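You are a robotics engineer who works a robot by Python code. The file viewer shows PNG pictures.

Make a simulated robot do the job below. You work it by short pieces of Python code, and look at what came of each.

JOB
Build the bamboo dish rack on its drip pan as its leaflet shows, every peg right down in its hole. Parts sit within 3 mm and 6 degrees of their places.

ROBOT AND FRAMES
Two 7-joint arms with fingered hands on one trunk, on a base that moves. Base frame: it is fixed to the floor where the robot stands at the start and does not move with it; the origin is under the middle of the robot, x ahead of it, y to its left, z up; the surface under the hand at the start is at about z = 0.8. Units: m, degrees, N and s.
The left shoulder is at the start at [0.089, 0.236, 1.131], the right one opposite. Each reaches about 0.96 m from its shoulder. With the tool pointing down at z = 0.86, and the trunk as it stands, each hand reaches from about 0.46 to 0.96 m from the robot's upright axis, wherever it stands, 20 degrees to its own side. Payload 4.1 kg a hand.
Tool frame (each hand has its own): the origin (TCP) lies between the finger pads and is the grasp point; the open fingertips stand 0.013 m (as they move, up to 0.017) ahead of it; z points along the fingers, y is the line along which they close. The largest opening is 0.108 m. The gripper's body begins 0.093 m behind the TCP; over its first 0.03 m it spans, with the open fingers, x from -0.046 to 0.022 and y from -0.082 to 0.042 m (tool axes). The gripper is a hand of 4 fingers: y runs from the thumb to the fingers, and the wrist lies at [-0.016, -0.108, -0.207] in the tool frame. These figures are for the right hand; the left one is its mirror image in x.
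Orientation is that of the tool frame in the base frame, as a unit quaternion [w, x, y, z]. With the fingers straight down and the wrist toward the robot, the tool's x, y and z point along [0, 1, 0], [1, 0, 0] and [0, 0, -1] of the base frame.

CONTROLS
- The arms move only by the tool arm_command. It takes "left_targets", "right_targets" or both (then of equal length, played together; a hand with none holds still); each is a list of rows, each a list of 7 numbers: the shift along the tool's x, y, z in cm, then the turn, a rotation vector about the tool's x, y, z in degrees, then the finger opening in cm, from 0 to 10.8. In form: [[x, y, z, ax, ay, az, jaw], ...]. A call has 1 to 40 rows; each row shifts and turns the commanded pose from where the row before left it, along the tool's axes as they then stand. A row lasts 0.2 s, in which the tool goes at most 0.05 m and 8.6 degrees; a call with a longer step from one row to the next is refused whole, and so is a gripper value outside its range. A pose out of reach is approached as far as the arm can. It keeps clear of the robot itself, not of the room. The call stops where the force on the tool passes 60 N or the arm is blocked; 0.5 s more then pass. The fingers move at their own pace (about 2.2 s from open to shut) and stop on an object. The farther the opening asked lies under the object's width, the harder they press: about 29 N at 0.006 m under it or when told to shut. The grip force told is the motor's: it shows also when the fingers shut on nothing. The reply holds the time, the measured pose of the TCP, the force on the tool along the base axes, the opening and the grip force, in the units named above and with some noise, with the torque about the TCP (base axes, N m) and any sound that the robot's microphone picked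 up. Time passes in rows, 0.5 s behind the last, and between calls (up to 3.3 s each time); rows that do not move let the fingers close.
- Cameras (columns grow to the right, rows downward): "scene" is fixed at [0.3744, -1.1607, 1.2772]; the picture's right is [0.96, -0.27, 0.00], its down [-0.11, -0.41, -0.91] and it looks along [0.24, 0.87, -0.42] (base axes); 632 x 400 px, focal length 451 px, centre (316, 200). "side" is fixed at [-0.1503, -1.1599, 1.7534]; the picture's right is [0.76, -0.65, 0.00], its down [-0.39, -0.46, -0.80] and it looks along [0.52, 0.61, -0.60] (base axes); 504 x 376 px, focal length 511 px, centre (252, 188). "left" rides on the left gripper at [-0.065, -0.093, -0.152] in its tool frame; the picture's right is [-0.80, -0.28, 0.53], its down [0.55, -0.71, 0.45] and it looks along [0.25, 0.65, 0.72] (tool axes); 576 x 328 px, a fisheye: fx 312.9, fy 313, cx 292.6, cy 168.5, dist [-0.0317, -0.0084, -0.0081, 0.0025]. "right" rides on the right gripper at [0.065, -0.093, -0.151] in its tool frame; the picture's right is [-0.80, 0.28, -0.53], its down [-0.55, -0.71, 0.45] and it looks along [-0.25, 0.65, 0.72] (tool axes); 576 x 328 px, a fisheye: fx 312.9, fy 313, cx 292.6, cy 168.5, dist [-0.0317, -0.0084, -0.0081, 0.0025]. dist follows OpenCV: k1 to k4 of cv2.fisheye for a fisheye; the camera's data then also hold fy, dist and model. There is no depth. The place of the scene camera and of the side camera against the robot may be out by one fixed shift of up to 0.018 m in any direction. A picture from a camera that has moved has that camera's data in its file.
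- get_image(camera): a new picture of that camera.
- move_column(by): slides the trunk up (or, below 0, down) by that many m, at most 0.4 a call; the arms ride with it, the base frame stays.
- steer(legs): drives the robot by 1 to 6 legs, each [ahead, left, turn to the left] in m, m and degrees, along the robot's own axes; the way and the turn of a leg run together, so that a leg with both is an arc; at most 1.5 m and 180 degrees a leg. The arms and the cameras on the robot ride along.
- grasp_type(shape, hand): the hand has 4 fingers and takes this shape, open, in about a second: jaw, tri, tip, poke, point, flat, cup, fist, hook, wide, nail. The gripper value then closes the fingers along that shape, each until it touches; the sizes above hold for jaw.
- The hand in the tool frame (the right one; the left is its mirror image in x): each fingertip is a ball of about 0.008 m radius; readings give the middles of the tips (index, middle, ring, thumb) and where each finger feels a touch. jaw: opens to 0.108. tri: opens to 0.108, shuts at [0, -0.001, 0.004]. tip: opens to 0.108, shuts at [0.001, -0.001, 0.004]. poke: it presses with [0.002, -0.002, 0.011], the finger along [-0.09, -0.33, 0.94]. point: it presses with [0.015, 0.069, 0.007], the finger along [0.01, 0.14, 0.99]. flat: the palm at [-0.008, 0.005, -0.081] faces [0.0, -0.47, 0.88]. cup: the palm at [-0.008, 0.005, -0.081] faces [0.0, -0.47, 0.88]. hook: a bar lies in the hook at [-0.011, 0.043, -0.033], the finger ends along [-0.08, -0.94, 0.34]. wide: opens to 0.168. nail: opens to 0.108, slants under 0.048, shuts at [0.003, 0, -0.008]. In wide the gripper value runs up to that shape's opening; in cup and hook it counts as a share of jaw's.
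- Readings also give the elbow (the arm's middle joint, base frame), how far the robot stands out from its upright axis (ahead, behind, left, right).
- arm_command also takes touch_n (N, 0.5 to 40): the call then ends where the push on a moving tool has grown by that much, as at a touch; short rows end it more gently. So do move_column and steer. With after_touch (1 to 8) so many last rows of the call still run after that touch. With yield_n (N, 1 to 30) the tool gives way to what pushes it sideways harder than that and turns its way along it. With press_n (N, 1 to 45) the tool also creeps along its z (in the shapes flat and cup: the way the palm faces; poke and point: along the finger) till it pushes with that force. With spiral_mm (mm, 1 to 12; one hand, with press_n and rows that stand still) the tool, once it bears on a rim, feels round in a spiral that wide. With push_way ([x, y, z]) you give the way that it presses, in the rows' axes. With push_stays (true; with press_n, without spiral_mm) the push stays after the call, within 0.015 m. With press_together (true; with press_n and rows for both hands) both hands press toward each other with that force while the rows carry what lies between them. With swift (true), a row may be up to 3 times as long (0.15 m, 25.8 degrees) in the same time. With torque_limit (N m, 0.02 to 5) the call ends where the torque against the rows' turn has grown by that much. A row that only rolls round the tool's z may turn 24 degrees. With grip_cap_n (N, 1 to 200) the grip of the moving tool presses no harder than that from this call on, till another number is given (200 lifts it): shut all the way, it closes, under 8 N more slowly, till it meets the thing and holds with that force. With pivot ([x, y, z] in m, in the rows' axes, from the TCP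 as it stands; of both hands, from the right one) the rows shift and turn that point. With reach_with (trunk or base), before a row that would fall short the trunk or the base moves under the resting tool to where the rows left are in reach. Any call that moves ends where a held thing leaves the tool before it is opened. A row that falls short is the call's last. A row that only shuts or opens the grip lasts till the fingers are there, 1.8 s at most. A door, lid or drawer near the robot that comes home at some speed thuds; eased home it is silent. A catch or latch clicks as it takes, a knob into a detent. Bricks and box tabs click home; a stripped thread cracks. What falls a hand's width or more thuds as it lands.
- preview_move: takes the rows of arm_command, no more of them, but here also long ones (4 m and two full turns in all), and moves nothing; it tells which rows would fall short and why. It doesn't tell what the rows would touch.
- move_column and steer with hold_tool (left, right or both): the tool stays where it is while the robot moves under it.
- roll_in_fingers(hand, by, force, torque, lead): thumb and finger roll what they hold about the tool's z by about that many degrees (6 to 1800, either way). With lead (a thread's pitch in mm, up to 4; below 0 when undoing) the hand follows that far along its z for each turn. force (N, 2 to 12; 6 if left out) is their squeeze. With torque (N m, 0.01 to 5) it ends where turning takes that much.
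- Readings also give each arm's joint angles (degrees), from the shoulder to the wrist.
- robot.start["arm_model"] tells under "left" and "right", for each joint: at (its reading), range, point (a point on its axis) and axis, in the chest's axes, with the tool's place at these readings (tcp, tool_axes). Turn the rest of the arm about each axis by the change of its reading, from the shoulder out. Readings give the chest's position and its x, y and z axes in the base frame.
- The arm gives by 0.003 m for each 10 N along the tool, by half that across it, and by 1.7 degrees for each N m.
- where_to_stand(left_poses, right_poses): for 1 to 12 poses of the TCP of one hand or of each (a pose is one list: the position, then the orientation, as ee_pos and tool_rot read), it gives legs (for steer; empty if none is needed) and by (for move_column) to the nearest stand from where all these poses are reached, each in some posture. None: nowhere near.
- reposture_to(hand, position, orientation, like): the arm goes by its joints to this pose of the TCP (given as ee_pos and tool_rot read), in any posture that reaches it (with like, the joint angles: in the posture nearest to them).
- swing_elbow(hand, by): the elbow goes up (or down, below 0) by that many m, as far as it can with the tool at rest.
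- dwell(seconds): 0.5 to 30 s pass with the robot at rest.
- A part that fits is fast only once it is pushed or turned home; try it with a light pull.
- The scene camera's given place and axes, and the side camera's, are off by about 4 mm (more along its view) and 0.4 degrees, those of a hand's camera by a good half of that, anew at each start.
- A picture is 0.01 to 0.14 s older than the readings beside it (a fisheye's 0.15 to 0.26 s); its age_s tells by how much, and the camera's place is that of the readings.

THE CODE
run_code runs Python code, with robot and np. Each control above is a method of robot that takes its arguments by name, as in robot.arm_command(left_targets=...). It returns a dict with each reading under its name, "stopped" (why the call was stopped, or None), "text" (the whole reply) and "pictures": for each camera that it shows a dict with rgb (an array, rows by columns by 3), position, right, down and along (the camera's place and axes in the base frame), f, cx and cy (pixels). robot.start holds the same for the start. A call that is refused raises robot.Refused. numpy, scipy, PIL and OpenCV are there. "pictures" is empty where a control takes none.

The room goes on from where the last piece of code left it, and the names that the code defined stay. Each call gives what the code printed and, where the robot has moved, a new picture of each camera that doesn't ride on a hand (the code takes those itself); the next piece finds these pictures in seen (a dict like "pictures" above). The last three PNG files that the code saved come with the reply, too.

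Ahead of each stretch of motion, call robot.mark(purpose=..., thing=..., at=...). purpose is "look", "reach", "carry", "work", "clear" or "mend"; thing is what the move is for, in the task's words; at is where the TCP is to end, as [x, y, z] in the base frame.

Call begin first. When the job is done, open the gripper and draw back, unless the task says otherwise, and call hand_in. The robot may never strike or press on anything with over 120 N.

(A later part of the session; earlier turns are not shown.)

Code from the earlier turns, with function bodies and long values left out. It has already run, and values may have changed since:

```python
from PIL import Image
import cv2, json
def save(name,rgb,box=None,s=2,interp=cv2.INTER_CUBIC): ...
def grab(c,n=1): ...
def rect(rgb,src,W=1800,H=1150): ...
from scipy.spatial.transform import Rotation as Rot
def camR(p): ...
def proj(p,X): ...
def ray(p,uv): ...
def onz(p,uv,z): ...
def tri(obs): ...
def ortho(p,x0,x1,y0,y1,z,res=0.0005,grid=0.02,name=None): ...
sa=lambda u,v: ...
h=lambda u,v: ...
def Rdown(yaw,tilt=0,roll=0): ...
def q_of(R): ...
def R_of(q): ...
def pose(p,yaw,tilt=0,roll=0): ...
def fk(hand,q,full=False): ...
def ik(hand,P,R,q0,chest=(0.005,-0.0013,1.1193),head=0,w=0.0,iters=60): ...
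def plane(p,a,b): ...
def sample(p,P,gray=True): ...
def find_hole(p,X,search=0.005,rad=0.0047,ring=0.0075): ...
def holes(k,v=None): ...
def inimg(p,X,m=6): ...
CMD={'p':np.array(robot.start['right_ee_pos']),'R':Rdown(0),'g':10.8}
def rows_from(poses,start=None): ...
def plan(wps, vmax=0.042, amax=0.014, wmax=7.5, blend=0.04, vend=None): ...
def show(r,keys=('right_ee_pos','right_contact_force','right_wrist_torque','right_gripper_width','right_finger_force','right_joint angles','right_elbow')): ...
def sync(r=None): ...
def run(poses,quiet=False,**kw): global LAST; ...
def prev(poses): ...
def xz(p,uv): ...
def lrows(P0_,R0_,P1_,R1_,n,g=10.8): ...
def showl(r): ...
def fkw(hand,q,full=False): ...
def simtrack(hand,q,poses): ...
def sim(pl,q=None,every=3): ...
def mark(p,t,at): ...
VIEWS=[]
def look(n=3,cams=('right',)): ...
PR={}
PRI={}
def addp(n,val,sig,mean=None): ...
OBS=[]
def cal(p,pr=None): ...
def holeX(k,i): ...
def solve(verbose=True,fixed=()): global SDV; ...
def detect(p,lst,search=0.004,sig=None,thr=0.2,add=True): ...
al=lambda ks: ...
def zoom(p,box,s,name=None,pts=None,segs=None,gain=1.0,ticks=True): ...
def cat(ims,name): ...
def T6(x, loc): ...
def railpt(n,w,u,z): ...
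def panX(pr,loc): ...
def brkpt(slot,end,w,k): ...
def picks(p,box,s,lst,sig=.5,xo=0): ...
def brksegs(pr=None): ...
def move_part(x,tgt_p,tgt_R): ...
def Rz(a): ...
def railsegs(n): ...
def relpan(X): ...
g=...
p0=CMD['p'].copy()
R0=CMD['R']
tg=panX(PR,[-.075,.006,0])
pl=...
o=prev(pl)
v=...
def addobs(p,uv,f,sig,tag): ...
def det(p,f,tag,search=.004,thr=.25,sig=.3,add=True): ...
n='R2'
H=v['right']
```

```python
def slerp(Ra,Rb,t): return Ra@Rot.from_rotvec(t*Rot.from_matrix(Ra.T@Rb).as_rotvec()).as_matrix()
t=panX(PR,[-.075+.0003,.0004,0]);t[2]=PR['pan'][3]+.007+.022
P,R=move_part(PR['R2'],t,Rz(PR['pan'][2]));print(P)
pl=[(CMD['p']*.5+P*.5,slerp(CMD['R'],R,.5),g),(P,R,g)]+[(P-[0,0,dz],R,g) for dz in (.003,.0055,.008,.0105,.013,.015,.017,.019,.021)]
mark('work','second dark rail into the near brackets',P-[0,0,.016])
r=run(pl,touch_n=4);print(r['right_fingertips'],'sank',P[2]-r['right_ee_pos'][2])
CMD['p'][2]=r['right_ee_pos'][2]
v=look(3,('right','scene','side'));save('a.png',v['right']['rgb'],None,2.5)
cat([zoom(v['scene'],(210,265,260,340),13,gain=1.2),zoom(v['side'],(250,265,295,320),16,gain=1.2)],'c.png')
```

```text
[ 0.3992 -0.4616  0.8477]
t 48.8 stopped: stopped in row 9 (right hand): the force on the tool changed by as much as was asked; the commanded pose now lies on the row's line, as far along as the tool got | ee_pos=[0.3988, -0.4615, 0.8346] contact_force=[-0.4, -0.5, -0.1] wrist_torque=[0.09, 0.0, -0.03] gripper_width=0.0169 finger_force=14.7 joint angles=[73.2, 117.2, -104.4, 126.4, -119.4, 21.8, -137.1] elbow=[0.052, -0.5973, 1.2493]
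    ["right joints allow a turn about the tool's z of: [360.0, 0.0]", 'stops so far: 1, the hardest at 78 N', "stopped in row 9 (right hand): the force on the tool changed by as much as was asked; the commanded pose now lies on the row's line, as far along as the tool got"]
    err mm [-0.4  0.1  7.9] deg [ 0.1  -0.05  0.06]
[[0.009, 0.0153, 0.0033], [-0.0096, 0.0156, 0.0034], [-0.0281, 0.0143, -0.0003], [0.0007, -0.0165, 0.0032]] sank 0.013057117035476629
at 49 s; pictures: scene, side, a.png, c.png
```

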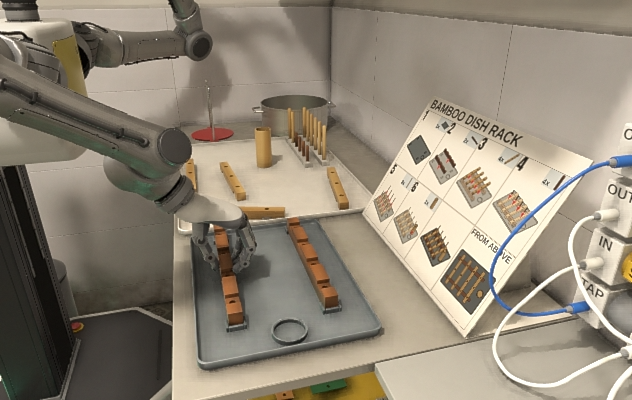

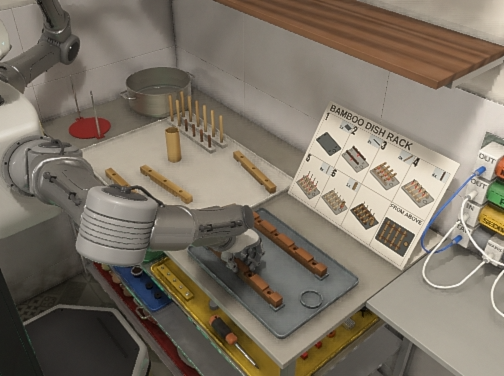

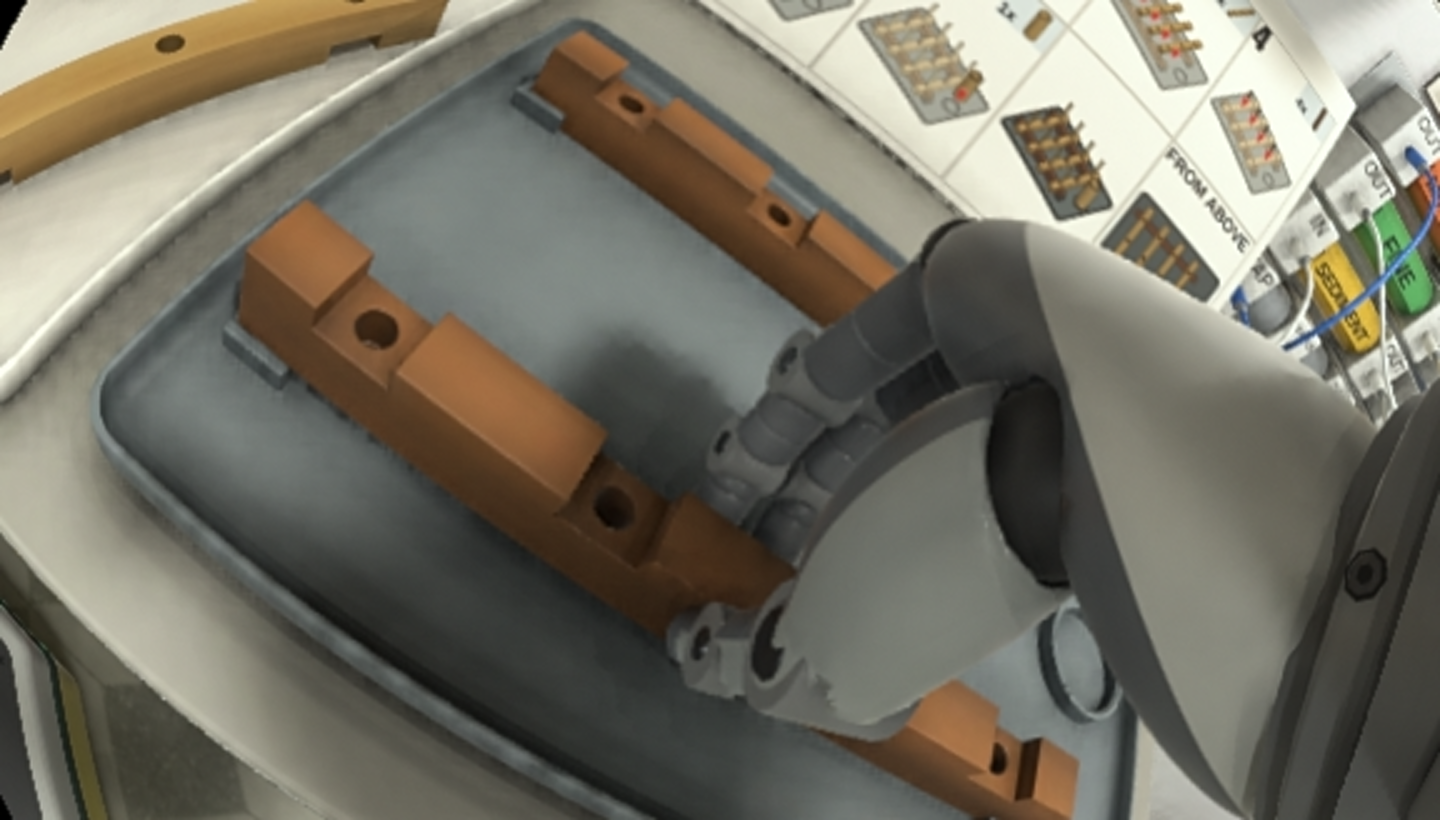

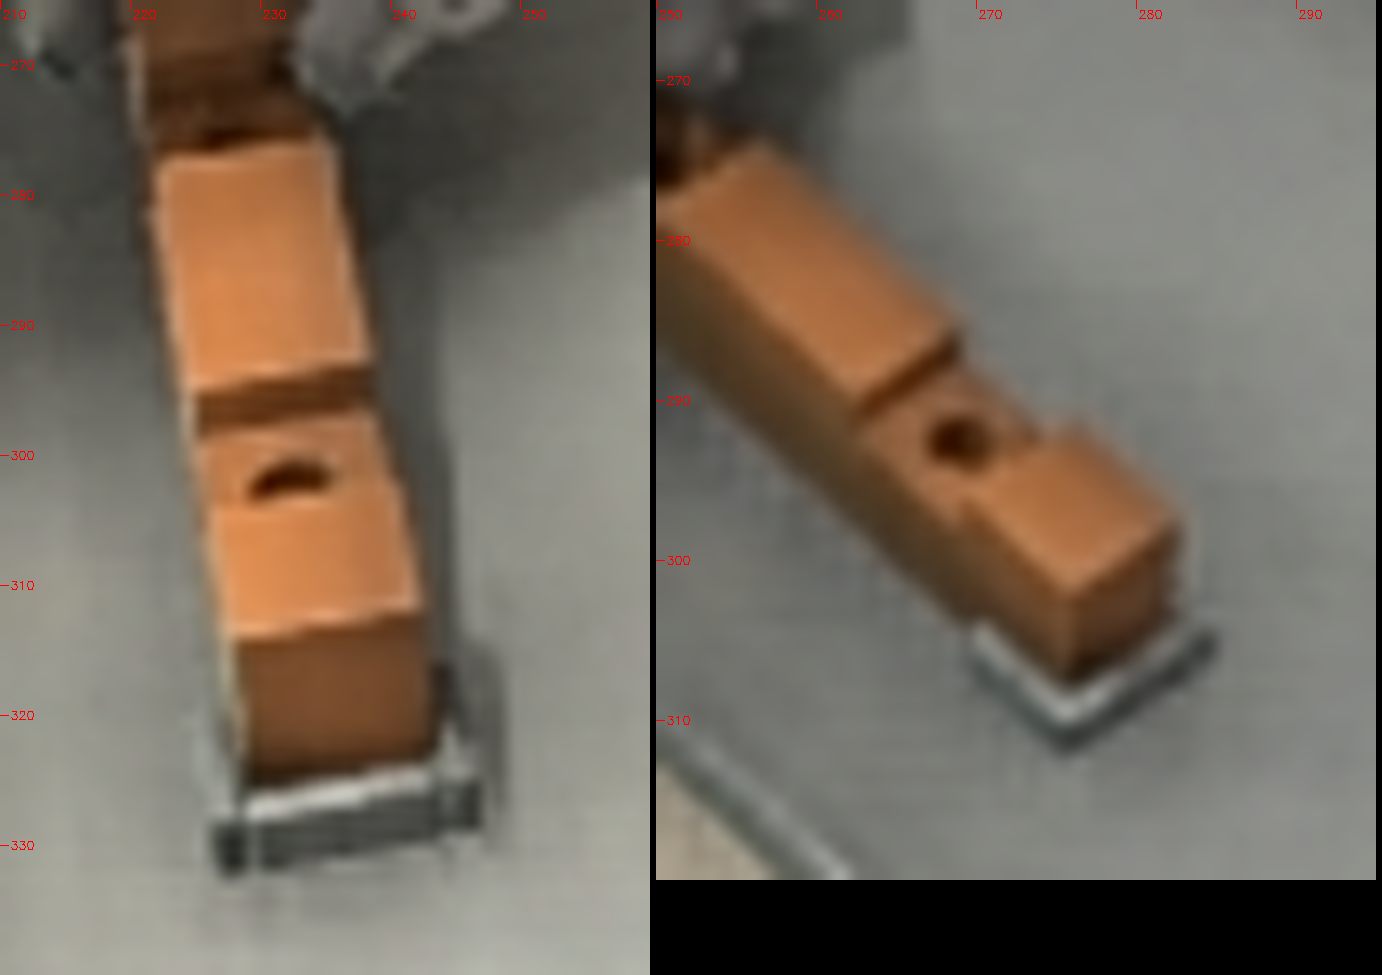

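```python
H=v['right']
cat([zoom(H,(80,70,185,175),9,gain=1.5),zoom(H,(380,265,450,328),9,gain=1.4)],'b.png')
for i in(2,3): det(H,railpt('R1s',0,(i,0),'f'),('R1s',i))
detect(H,[('C',1)])
```

```text
right ('R1s', 2) [311.7  86.4] 0.54 [ 0.3 -0.9  0. ]
   right ('R1s', 3) [252.7  42. ] 0.49 [ 0.1 -0.7  0. ]
   right C 1 [68.1 17.5] 0.50 [-0.4 -1.   0. ]
at 49 s; pictures: b.png
```

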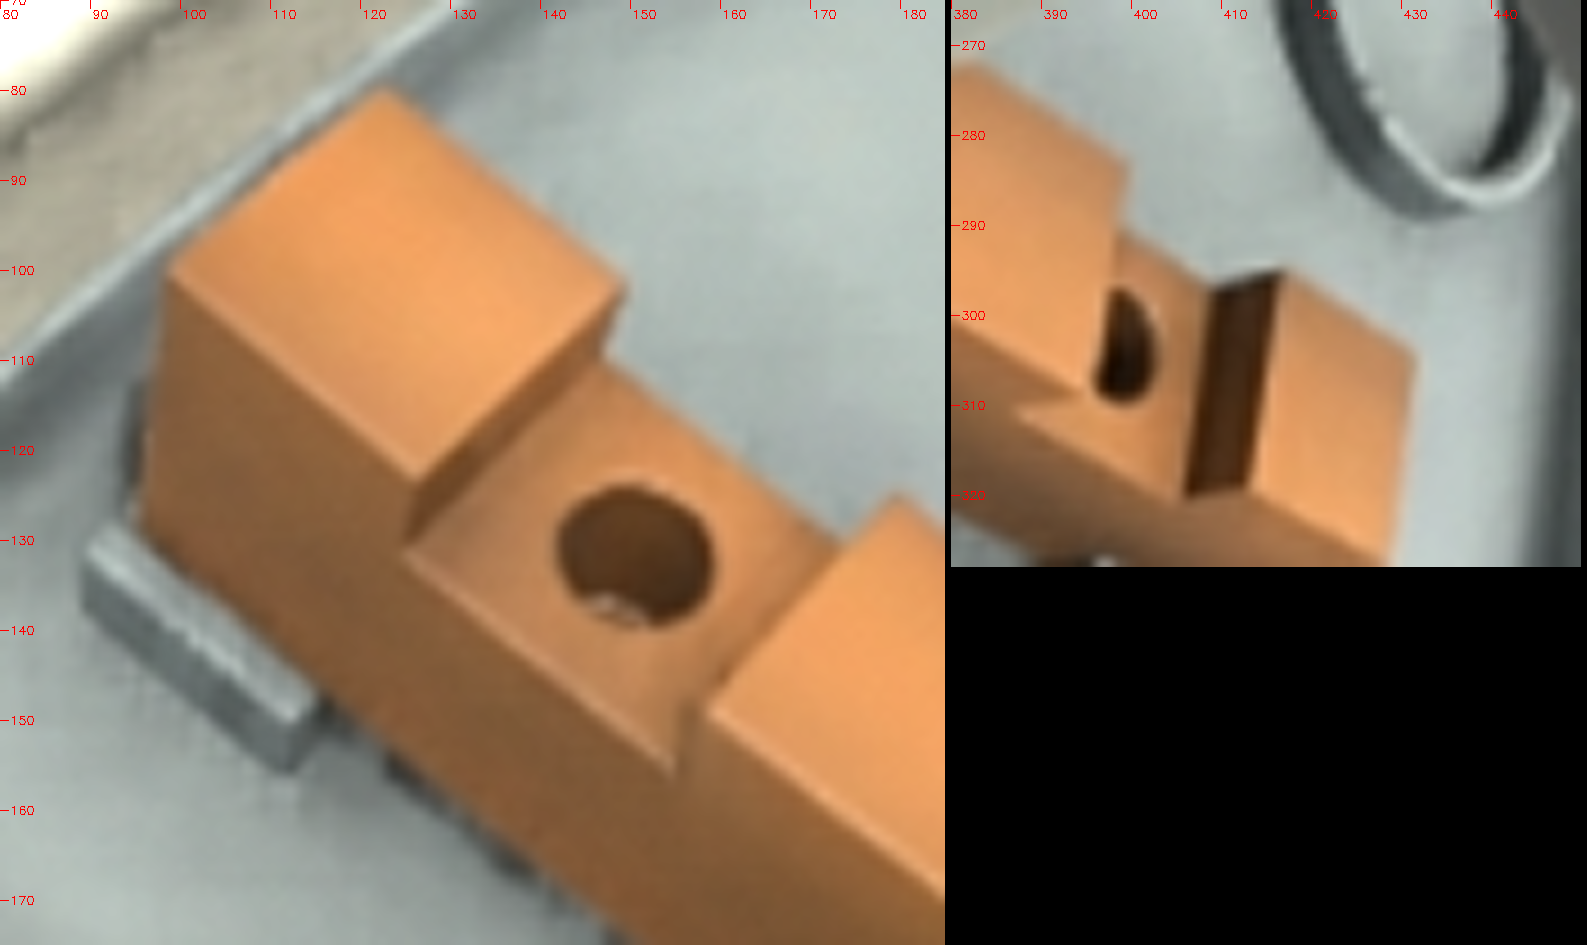

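```python
addp('R2b',[.399,-.467,.832,1,0,0],[.02]*3+[5]*3);n='R2b'
picks(H,(80,70),9,[((384,82),railpt(n,1,(1,),'t')),((168,266),railpt(n,-1,(1,),'t')),((139,522),railpt(n,-1,(1,),'b')),((630,286),railpt(n,1,(3,1),'t')),((415,481),railpt(n,-1,(3,1),'t')),((404,546),railpt(n,-1,(3,1),'f')),((603,354),railpt(n,1,(3,1),'f')),((898,488),railpt(n,1,(3,-1),'t')),((700,707),railpt(n,-1,(3,-1),'t')),((674,772),railpt(n,-1,(3,-1),'f')),((635,557),railpt(n,0,(3,0),'f')),
 ((98,534),brkpt(-1,1,-1,1)),((304,713),brkpt(-1,1,-1,0))])
picks(H,(380,265),9,[((1419,354),railpt(n,1,(-1,),'t')),((1392,562),railpt(n,-1,(-1,),'t')),((1283,267),railpt(n,1,(0,-1),'t')),((1249,488),railpt(n,-1,(0,-1),'t')),((1184,499),railpt(n,-1,(0,-1),'f')),((1208,288),railpt(n,1,(0,-1),'f')),((1131,165),railpt(n,1,(0,1),'t'))],.5,951)
picks(H,(0,0),2.5,[((614,508),railpt(n,0,(2,0),'f'))])
picks(v['scene'],(210,265),13,[((235,641),railpt(n,-1,(-1,),'t')),((423,608),railpt(n,1,(-1,),'t')),((193,393),railpt(n,-1,(0,1),'t')),((375,362),railpt(n,1,(0,1),'t')),((224,820),brkpt(-1,-1,-1,1)),((461,778),brkpt(-1,-1,1,1))],.4)
picks(v['side'],(250,265),16,[((1073,591),railpt(n,-1,(-1,),'t')),((1183,520),railpt(n,1,(-1,),'t')),((960,440),railpt(n,0,(0,0),'f'))],.45,656)
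solve(['pan','brk','R2b','R1s'])
for e in(1,-1): print(e,np.round(1000*(relpan(railpt(n,0,(e,),'b')(PR))-[-.075,e*.14,0]),1))
```

```text
chi2 149.3 n 478
   pan [ 0.4739 -0.4679 -0.0126  0.8149] +- [0.0012 0.0011 0.0951 0.0012]
   brk [0.0136 0.1223 0.1439 0.1422] +- [0.0001 0.0002 0.0002 0.0005]
   R1s [ 0.5498 -0.467   0.8277  0.0013 -0.     -0.0651] +- [0.0012 0.0011 0.0013 0.0494 0.05   0.2492]
   R2b [ 0.3992 -0.4664  0.8323  1.6392 -0.3575  0.1715] +- [0.0012 0.0012 0.0012 0.1564 0.5324 0.1339]
1 [-0.1  1.8 -0.3]
-1 [ 0.8  2.3 -8.3]
at 49 s; pictures: none, as the robot has not moved
```

```python
p0=CMD['p'].copy();R0=CMD['R']
pl=[(p0+[0,-dy,-dz],R0,g) for dy,dz in ((.0008,0),(.0016,0),(.0022,.0003),(.0022,.001),(.0022,.0025),(.0022,.004),(.0022,.0055),(.0022,.007),(.0022,.0085))]
r=run(pl,touch_n=4);print('sank',p0[2]-r['right_ee_pos'][2])
CMD['p'][2]=r['right_ee_pos'][2]
v=look(3,('right','scene','side'));H=v['right'];save('a.png',H['rgb'],None,2.5)
cat([zoom(H,(80,70,185,175),7,gain=1.5),zoom(v['scene'],(210,265,260,340),10,gain=1.2)],'b.png')
for i in(2,3): det(H,railpt('R1s',0,(i,0),'f'),('R1s',i),add=False)
```

```text
t 51.2 stopped: stopped in row 9 (right hand): the force on the tool changed by as much as was asked; the commanded pose now lies on the row's line, as far along as the tool got | ee_pos=[0.3994, -0.4633, 0.831] contact_force=[-0.5, 1.6, 0.9] wrist_torque=[0.01, 0.0, -0.01] gripper_width=0.0169 finger_force=14.6 joint angles=[72.9, 116.7, -104.7, 126.1, -120.7, 21.4, -136.0] elbow=[0.0595, -0.598, 1.2501]
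    ["right joints allow a turn about the tool's z of: [360.0, 0.0]", 'stops so far: 1, the hardest at 78 N', "stopped in row 9 (right hand): the force on the tool changed by as much as was asked; the commanded pose now lies on the row's line, as far along as the tool got"]
    err mm [0.2 0.5 4.9] deg [0.02 0.03 0.06]
sank 0.0036000000000000476
   right ('R1s', 2) [312.8  82.3] 0.51 [ 2.5 -0.7  0. ]
   right ('R1s', 3) [253.3  37.3] 0.48 [2.5 0.3 0. ]
at 51 s; pictures: scene, side, a.png, b.png
```

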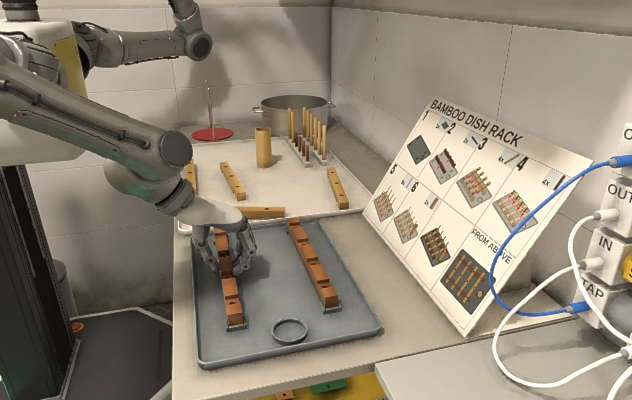

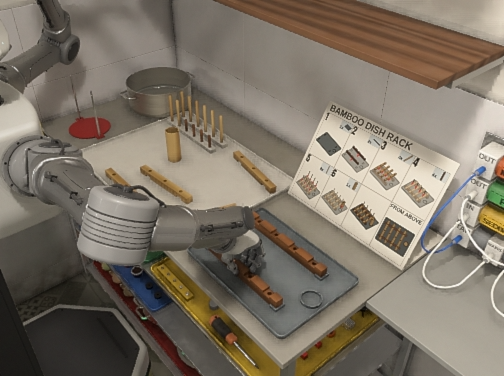

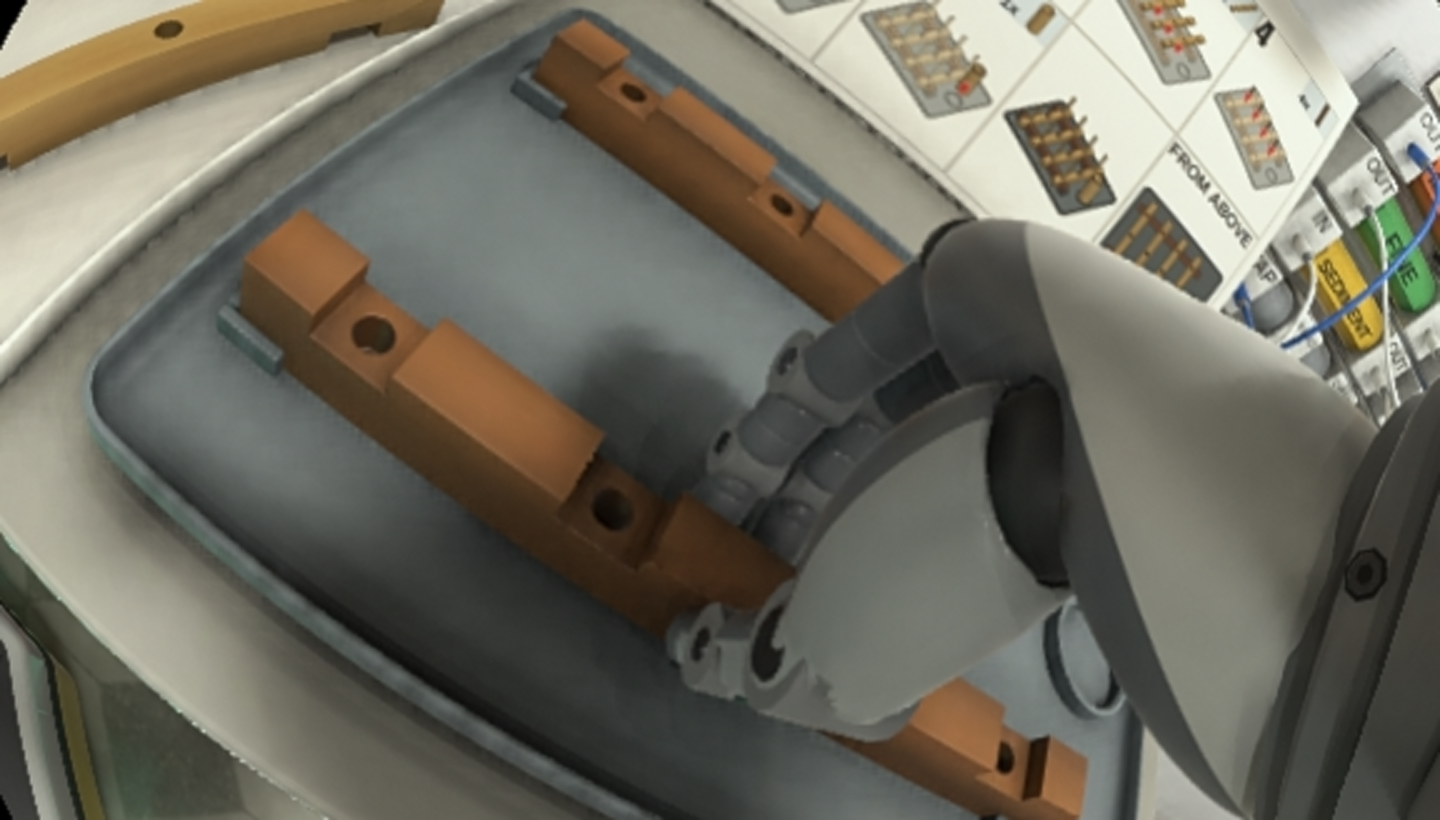

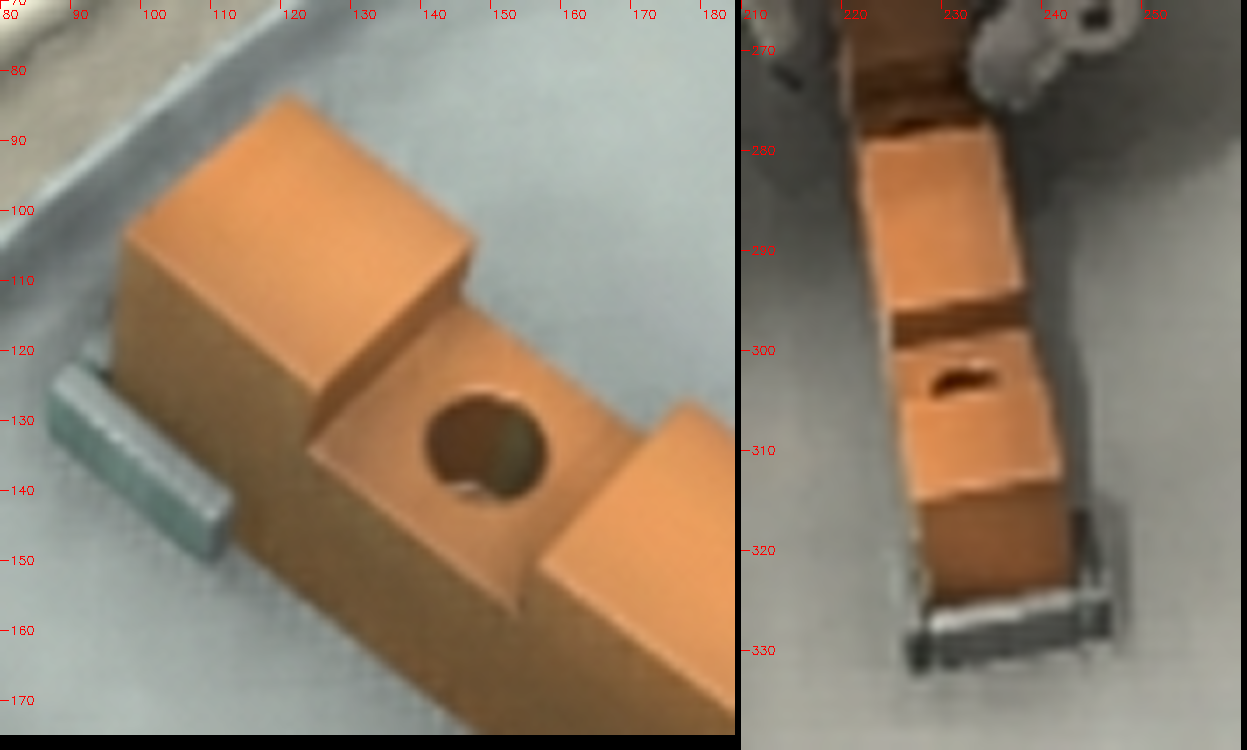

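```python
def slat_grasp(k,flip=False):
    a=PR[k][2];yaw=a-90+2.5
    R=Rdown(yaw);return np.r_[PR[k][:2],.822]+R@[.004,0,0],R
G,R=slat_grasp('C');print(G)
p0=CMD['p'].copy();R0=CMD['R']
sv=dict(CMD);CMD['g']=3.4
pl=plan([(p0+[0.005,0,.06],R0,3.4),([.45,-.34,.90],Rdown(-50),3.4),(G+[0,0,.06],R,3.4),(G+[0,0,.03],R,3.4)],blend=[.035,.1,.025],vmax=.045,wmax=8.3);CMD.update(sv)
sim(pl);o=prev(pl)
if 'every row is in reach' in o['text']:
    mark('clear','second dark rail',p0+[0,0,.06]);r=run([(p0,R0,3.4)],quiet=True)
    mark('reach','first light slat',G);r=run(pl+[pl[-1]]*3)
    v=look(4,('right','scene','side'));H=v['right'];save('a.png',H['rgb'],None,2.5)
    detect(H,al('C'),0.006,add=False)
```

```text
[ 0.4405 -0.2334  0.822 ]
    [ 0.408 -0.454  0.891] [  76.  120.  -98.  128. -110.   31. -140.] [ 0.035 -0.595  1.258]
    [ 0.428 -0.399  0.896] [  83.  106.  -93.  138. -125.   64.  -92.] [ 0.131 -0.6    1.246]
    [ 0.445 -0.345  0.898] [  86.   86.  -89.  136. -119.   91.  -60.] [ 0.259 -0.565  1.232]
    [ 0.446 -0.297  0.893] [  86.   70.  -87.  129. -108.  106.  -33.] [ 0.348 -0.509  1.208]
    [ 0.442 -0.251  0.885] [ 84.  58. -85. 119. -95. 113.  -8.] [ 0.397 -0.46   1.178]
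    [ 0.44  -0.233  0.852] [ 80.  54. -86. 114. -93. 111.   1.] [ 0.412 -0.442  1.149]
18 rows: every row is in reach
right fingertips at the last pose, as now bent (base frame): [[0.445, -0.25, 0.848], [0.426, -0.246, 0.848], [0.409, -0.24, 0.852], [0.444, -0.216, 0.849]]
t 57.4 stopped: None | ee_pos=[0.4406, -0.2331, 0.852] contact_force=[0.5, 0.1, 0.2] wrist_torque=[-0.02, -0.01, -0.01] gripper_width=0.032 finger_force=0.1 joint angles=[94.8, 52.6, -104.7, 115.3, -86.7, 97.4, 2.4] elbow=[0.4232, -0.4155, 1.2196]
    ["right joints allow a turn about the tool's z of: [190.0, -150.0]", 'stops so far: 1, the hardest at 78 N']
    err mm [0.1 0.3 0. ] deg [ 0.1  -0.13 -0.09]
   right C 0 [360.  295.6] 0.00 [-6.2  1.   0. ]
   right C 1 [276.5 245.7] 0.52 [-1.6 -0.4  0. ]
   right C 2 [182.1 180.3] 0.59 [-1.3 -1.2  0. ]
at 57 s; pictures: scene, side, a.png
```

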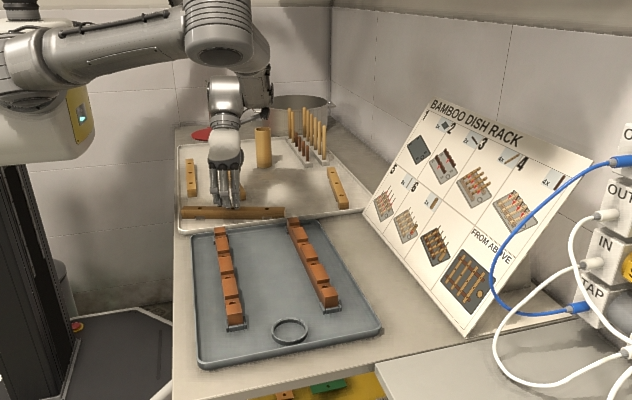

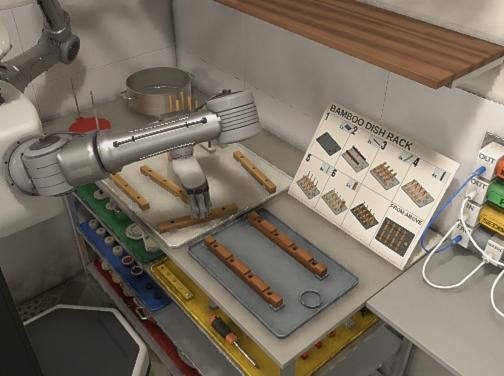

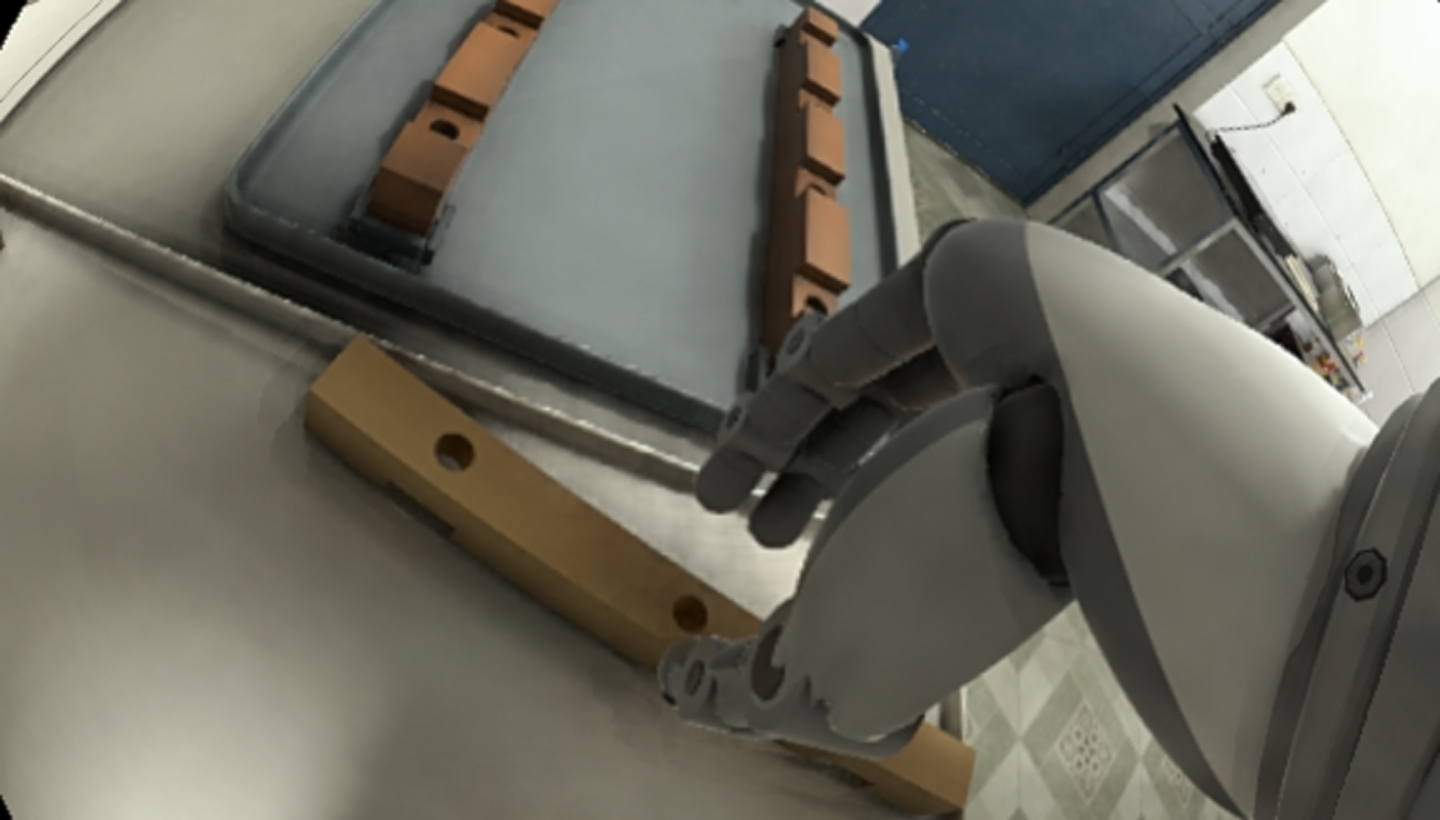

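```python
addp('slatdim',[.115,.011,.022,.006,.0118],[.002,.0005,.002,.002,.0006])
def model_edges(kind,pr):
    E=[];X,Y,Z=np.eye(3)
    if kind=='rail':
        HL,HW,top,bot,nw=pr['raildim'];cs=[-.105,-.035,.035,.105]
        br=[-HL]+[c+s*nw for c in cs for s in(-1,1)]+[HL]
        for s in(-1,1):
            E.append(([s*HW,-HL,bot],[s*HW,HL,bot],s*X,-Z))
            for i in range(0,10,2): E.append(([s*HW,br[i],top],[s*HW,br[i+1],top],s*X,Z))
        for e in(-1,1):
            E.append(([-HW,e*HL,top],[HW,e*HL,top],e*Y,Z));E.append(([-HW,e*HL,bot],[HW,e*HL,bot],e*Y,-Z))
            for s in(-1,1): E.append(([s*HW,e*HL,bot+.01],[s*HW,e*HL,top],s*X,e*Y))
        for c in cs:
            for e in(-1,1): E.append(([-HW,c+e*nw,top],[HW,c+e*nw,top],-e*Y,Z,'n'))
    else:
        HL,HW,Hh,nd,nw=pr['slatdim'];br=[-HL,-.075-nw,-.075+nw,.075-nw,.075+nw,HL]
        for s in(-1,1):
            E.append(([s*HW,-HL,0],[s*HW,HL,0],s*X,Z))
            for i in range(0,6,2): E.append(([s*HW,br[i],-Hh],[s*HW,br[i+1],-Hh],s*X,-Z))
            for i in(1,3): E.append(([s*HW,br[i],nd-Hh],[s*HW,br[i+1],nd-Hh],s*X,-Z,'u'))
        for e in(-1,1):
            E.append(([-HW,e*HL,0],[HW,e*HL,0],e*Y,Z));E.append(([-HW,e*HL,-Hh],[HW,e*HL,-Hh],e*Y,-Z))
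            for s in(-1,1): E.append(([s*HW,e*HL,-Hh],[s*HW,e*HL,0],s*X,e*Y))
    return E
def rgb_at(p,uv):
    uv=np.asarray(uv)-.5;sh=uv.shape[:-1];u=uv.reshape(-1,1,2).astype(np.float32)
    return cv2.remap(np.float32(p['rgb']),u[...,0],u[...,1],cv2.INTER_LINEAR).reshape(sh+(3,))
def cls(c):
    r,g_,b=c[...,0]+1e-3,c[...,1],c[...,2];sat=(r-b)/r;hue=(g_-b)/np.maximum(r-b,1e-3)
    return np.where((sat>.36)&(r>25),np.where(hue>.5,1,2),0)  # 1 light wood, 2 dark wood
HANDPOLY=np.array([(288,205),(276,196),(281,172),(303,150),(312,130),(366,96),(382,85),(420,88),(500,130),(576,150),(576,328),(485,328),(440,262),(428,243),(375,276),(366,300),(340,300),(298,287),(270,280),(262,255),(280,238),(305,236),(316,222)],np.float32)
def inhand(uv): return np.array([cv2.pointPolygonTest(HANDPOLY,(float(a),float(b)),True)>-4 for a,b in uv])
def find_edges(p,name,kind,search=3,step=None,skip=()):
    q=cal(p);x=PR[name];Rm=Rot.from_rotvec(x[3:6],degrees=True).as_matrix();want=2 if kind=='rail' else 1
    Hh,Ww=p['rgb'].shape[:2];I=[];T=[];UV=[];NN=[];hand=p['cam']=='right'
    step=step or (6 if hand else 3.5);m=2.5 if hand else 1.8
    for i,e in enumerate(model_edges(kind,PR)):
        if len(e)>4 and e[4] in skip: continue
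        A,B=T6(x,e[0]),T6(x,e[1]);pa=proj(q,np.linspace(A,B,9));Lp=np.linalg.norm(np.diff(pa,axis=0),axis=1).sum()
        if Lp<2*m+1 or Lp>2000: continue
        t=np.linspace(m/Lp,1-m/Lp,max(2,int(Lp/step)));Xs=A+np.outer(t,B-A);dv=q['position']-Xs;dv/=np.linalg.norm(dv,axis=1)[:,None]
        f1=dv@(Rm@e[2]);f2=dv@(Rm@e[3]);uv=proj(q,Xs);tg=proj(q,Xs+1e-4*(B-A)/np.linalg.norm(B-A))-uv;nn=np.c_[-tg[:,1],tg[:,0]];nn/=np.linalg.norm(nn,axis=1)[:,None]
        out=proj(q,Xs+1e-4*Rm@(e[2]+e[3]))-uv;nn*=np.sign((nn*out).sum(1))[:,None]
        ok=(f1*f2<0)&(np.maximum(f1,f2)>.15)&(uv[:,0]>8)&(uv[:,0]<Ww-8)&(uv[:,1]>5)&(uv[:,1]<Hh-4)&(-dv@q['along']>.3)
        notch=len(e)>4 and e[4]=='n'
        if notch: ok=(f1>.15)&(f2>.15)&(uv[:,0]>8)&(uv[:,0]<Ww-8)&(uv[:,1]>5)&(uv[:,1]<Hh-4)&(-dv@q['along']>.3)
        if hand: ok&=~inhand(uv)
        s=np.arange(-search-2.5,search+2.51,.25)
        for j in np.where(ok)[0]:
            c=rgb_at(p,uv[j]+np.outer(s,nn[j]));d=np.linalg.norm(c[8:]-c[:-8],axis=1);sc_=s[4:-4];d[np.abs(sc_)>search]=0
            good=np.zeros(len(d),bool);ci=cls(c)
            for k in range(3,len(d)-4):
                good[k]=(ci[k-3]==want and ci[k+11]==want) if notch else (ci[k-3]==want and ci[k+11]!=want)
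            k=(d*good).argmax()
            if not good[k] or d[k]<22 or d[k]<max(d[k-1],d[k+1]): continue
            a,b=c[k-2],c[k+10];u=(c[k-2:k+11]-a)@(b-a)/((b-a)@(b-a));kk=np.where((u[:-1]<.5)&(u[1:]>=.5))[0]
            if len(kk)!=1: continue
            s0=s[k-2+kk[0]]+.25*(.5-u[kk[0]])/(u[kk[0]+1]-u[kk[0]])
            I.append(i);T.append(t[j]);UV.append(uv[j]+s0*nn[j]);NN.append(nn[j])
    if not I: return None
    I=np.array(I);T=np.array(T)[:,None];cnt=np.bincount(I)[I]
    cache={}
    def f(pr):
        key=pr['raildim' if kind=='rail' else 'slatdim'].tobytes()
        if key not in cache:
            E=model_edges(kind,pr);A=np.array([e[0] for e in E])[I];B=np.array([e[1] for e in E])[I]
            if len(cache)>20: cache.clear()
            cache[key]=A+(B-A)*T
        return T6(pr[name],cache[key])
    return dict(vid=p['id'],uv=np.array(UV),n=np.array(NN),f=f,sig=np.sqrt(.25**2+cnt*.2**2),tag=name)
EOBS=[]
def solve2(names,vids=None,verbose=True,show_=None):
    obs=[o for o in OBS if vids is None or o[0] in vids];eo=[o for o in EOBS if vids is None or o['vid'] in vids]
    used=set([o[0] for o in obs]+[o['vid'] for o in eo])
    for i in used:
        if VIEWS[i]['cam'] in('right','left') and 'v%d'%i not in PR: addp('v%d'%i,np.zeros(6),[.0012]*3+[.09]*3)
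    names=list(names)+['v%d'%i for i in used if 'v%d'%i in PR and 'v%d'%i not in names]
    idx=np.r_[0,np.cumsum([len(PR[n]) for n in names])];sc=np.concatenate([PRI[n][1] for n in names]);mu=np.concatenate([PRI[n][0] for n in names])
    def un(x):
        x=x*sc+mu;d=dict(PR);d.update({n:x[idx[i]:idx[i+1]] for i,n in enumerate(names)});return d
    class Spy(dict):
        def __getitem__(s,k): s.used.add(k);return dict.__getitem__(s,k)
    blocks=[]
    for vid in used:
        os=[o for o in obs if o[0]==vid];es=[o for o in eo if o['vid']==vid]
        def blk(pr,vid=vid,os=os,es=es):
            q=cal(VIEWS[vid],pr);out=[]
            if os: out.append(((proj(q,np.array([o[2](pr) for o in os]))-np.array([o[1] for o in os]))/np.array([o[3] for o in os])[:,None]).ravel())
            for o in es: out.append(((proj(q,o['f'](pr))-o['uv'])*o['n']).sum(1)/o['sig'])
            return np.concatenate(out)
        sp=Spy(PR);sp.used=set();blk(sp);blocks.append((blk,[i for i,n in enumerate(names) if n in sp.used]))
    x=(np.concatenate([PR[n] for n in names])-mu)/sc
    for it in range(8):
        Hs=np.eye(len(x));gr=x.copy();chi=0;nn=0;pr=un(x)
        for blk,ids in blocks:
            e=blk(pr);cols=[j for i in ids for j in range(idx[i],idx[i+1])];J=np.zeros((len(e),len(cols)));c=0
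            for i in ids:
                for j in range(idx[i],idx[i+1]):
                    p2=dict(pr);a=pr[names[i]].copy();a[j-idx[i]]+=1e-3*sc[j];p2[names[i]]=a;J[:,c]=(blk(p2)-e)/1e-3;c+=1
            w=1/np.sqrt(1+e*e/4) if it<2 else 1/(1+e*e/4)
            if cols: Hs[np.ix_(cols,cols)]+=J.T@(J*w[:,None]);gr[cols]+=J.T@(w*e)
            chi+=(w*e*e).sum();nn+=len(e)
        dx=-np.linalg.solve(Hs,gr);x=x+dx
        if it>2 and np.abs(dx).max()<.01: break
    PR.update(un(x));sd=np.sqrt(np.diag(np.linalg.inv(Hs)))*sc
    if verbose:
        print('chi2 %.1f n %d'%(chi,nn))
        for i,n in enumerate(names):
            if (show_ is None and (n[0]!='v' or vids is not None)) or (show_ and n in show_): print('  ',n,PR[n],'+-',sd[idx[i]:idx[i+1]])
def fit_edges(views,items,free,searches=(4,2.5,2),verbose=True,skip=()):
    vids=[p['id'] for p in views]
    for k,s in enumerate(searches):
        EOBS[:]=[o for o in EOBS if not(o['vid'] in vids and o['tag'] in [i[0] for i in items])]
        for p in views:
            for name,kind in items:
                o=find_edges(p,name,kind,s if p['cam']=='right' else s*.7,skip=skip)
                if o is not None: EOBS.append(o)
        solve2(free,vids,verbose and k==len(searches)-1)
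def overlay(p,box,s,name=None,gain=1.2):
    pts=[u for o in EOBS if o['vid']==p['id'] for u in o['uv']]+[o[1] for o in OBS if o[0]==p['id']]
    a=zoom(p,box,s,pts=pts,gain=gain);q=cal(p)
    for o in EOBS:
        if o['vid']==p['id']:
            for u in proj(q,o['f'](PR)): cv2.circle(a,tuple(int(round(x*16)) for x in ((u-box[:2])*s-.5)),20,(255,0,255),-1,cv2.LINE_AA,4)
    if name: Image.fromarray(a).save(name)
    return a
def slatrv(a): return [0,0,a-90]
def slathole(n,i): return lambda pr: T6(pr[n],[0,(i-1)*.075,0])
addp('R2s',[.3993,-.468,.8277,0,0,0],[.002,.002,.003,.05,.05,.5])
addp('C6',np.r_[PR['C'][:2],PR['zs'],slatrv(PR['C'][2])],[.003,.003,.003,.05,.05,1])
for i in(1,2): det(H,slathole('C6',i),('C6',i))
for c in('scene','side'):
    for i in(0,2): det(v[c],slathole('C6',i),('C6',i))
for n in('R1s','R2s'):
    for i in range(4): det(v['side'],railpt(n,0,(i,0),'f'),(n,i),sig=.35)
fit_edges(list(v.values()),[('C6','slat'),('R1s','rail'),('R2s','rail')],['C6','R1s','R2s','slatdim'])
overlay(H,(100,0,420,328),4,'a.png');overlay(v['scene'],(175,195,350,340),8,'b.png');
```

```text
right ('C6', 1) [276.5 245.7] 0.52 [-1.6 -0.4  0. ]
   right ('C6', 2) [182.1 180.3] 0.59 [-1.3 -1.2  0. ]
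   scene ('C6', 0) [199.8 208.3] 0.35 [-0.3 -0.3  0. ]
   scene ('C6', 2) [266.9 208.8] 0.47 [0.4 0.5 0. ]
   side ('C6', 0) [172.4 222. ] 0.53 [0.5 0.2 0. ]
   side ('C6', 2) [223.4 208.7] 0.48 [-0.2 -0.1  0. ]
   side ('R1s', 0) [314.  263.9] 0.48 [-0.2 -0.3  0. ]
   side ('R1s', 1) [294.6 248.9] 0.40 [-0.2 -0.3  0. ]
   side ('R1s', 2) [276.4 234.9] 0.44 [-0.2 -0.2  0. ]
   side ('R1s', 3) [259.3 221.6] 0.39 [-0.  0.  0.]
   side ('R2s', 0) [269.4 293.6] 0.47 [-0. -0.  0.]
   side ('R2s', 1) [250.1 276.7] 0.49 [-0.3  0.1  0. ]
   side ('R2s', 2) [232.2 260.9] 0.41 [-0.5  0.3  0. ]
   side ('R2s', 3) [215.5 246.1] 0.40 [-0.5  0.2  0. ]
chi2 152.2 n 401
   C6 [   0.4366   -0.2319    0.8274    0.0115   -0.0088 -106.8945] +- [0.0002 0.0004 0.0003 0.049  0.0481 0.1107]
   R1s [ 0.5492 -0.4674  0.8286  0.0111 -0.0013 -0.0564] +- [0.0002 0.0003 0.0003 0.0465 0.0499 0.0789]
   R2s [ 0.3987 -0.4686  0.8284  0.     -0.0031  0.0951] +- [0.0002 0.0003 0.0003 0.044  0.0499 0.082 ]
   slatdim [0.1152 0.0116 0.0217 0.001  0.0118] +- [0.0003 0.0002 0.0004 0.0005 0.0006]
   v41 [-0.0014  0.0002 -0.0004 -0.0023 -0.0278 -0.0025] +- [0.0004 0.0004 0.0004 0.0607 0.0675 0.0588]
at 57 s; pictures: a.png, b.png
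```

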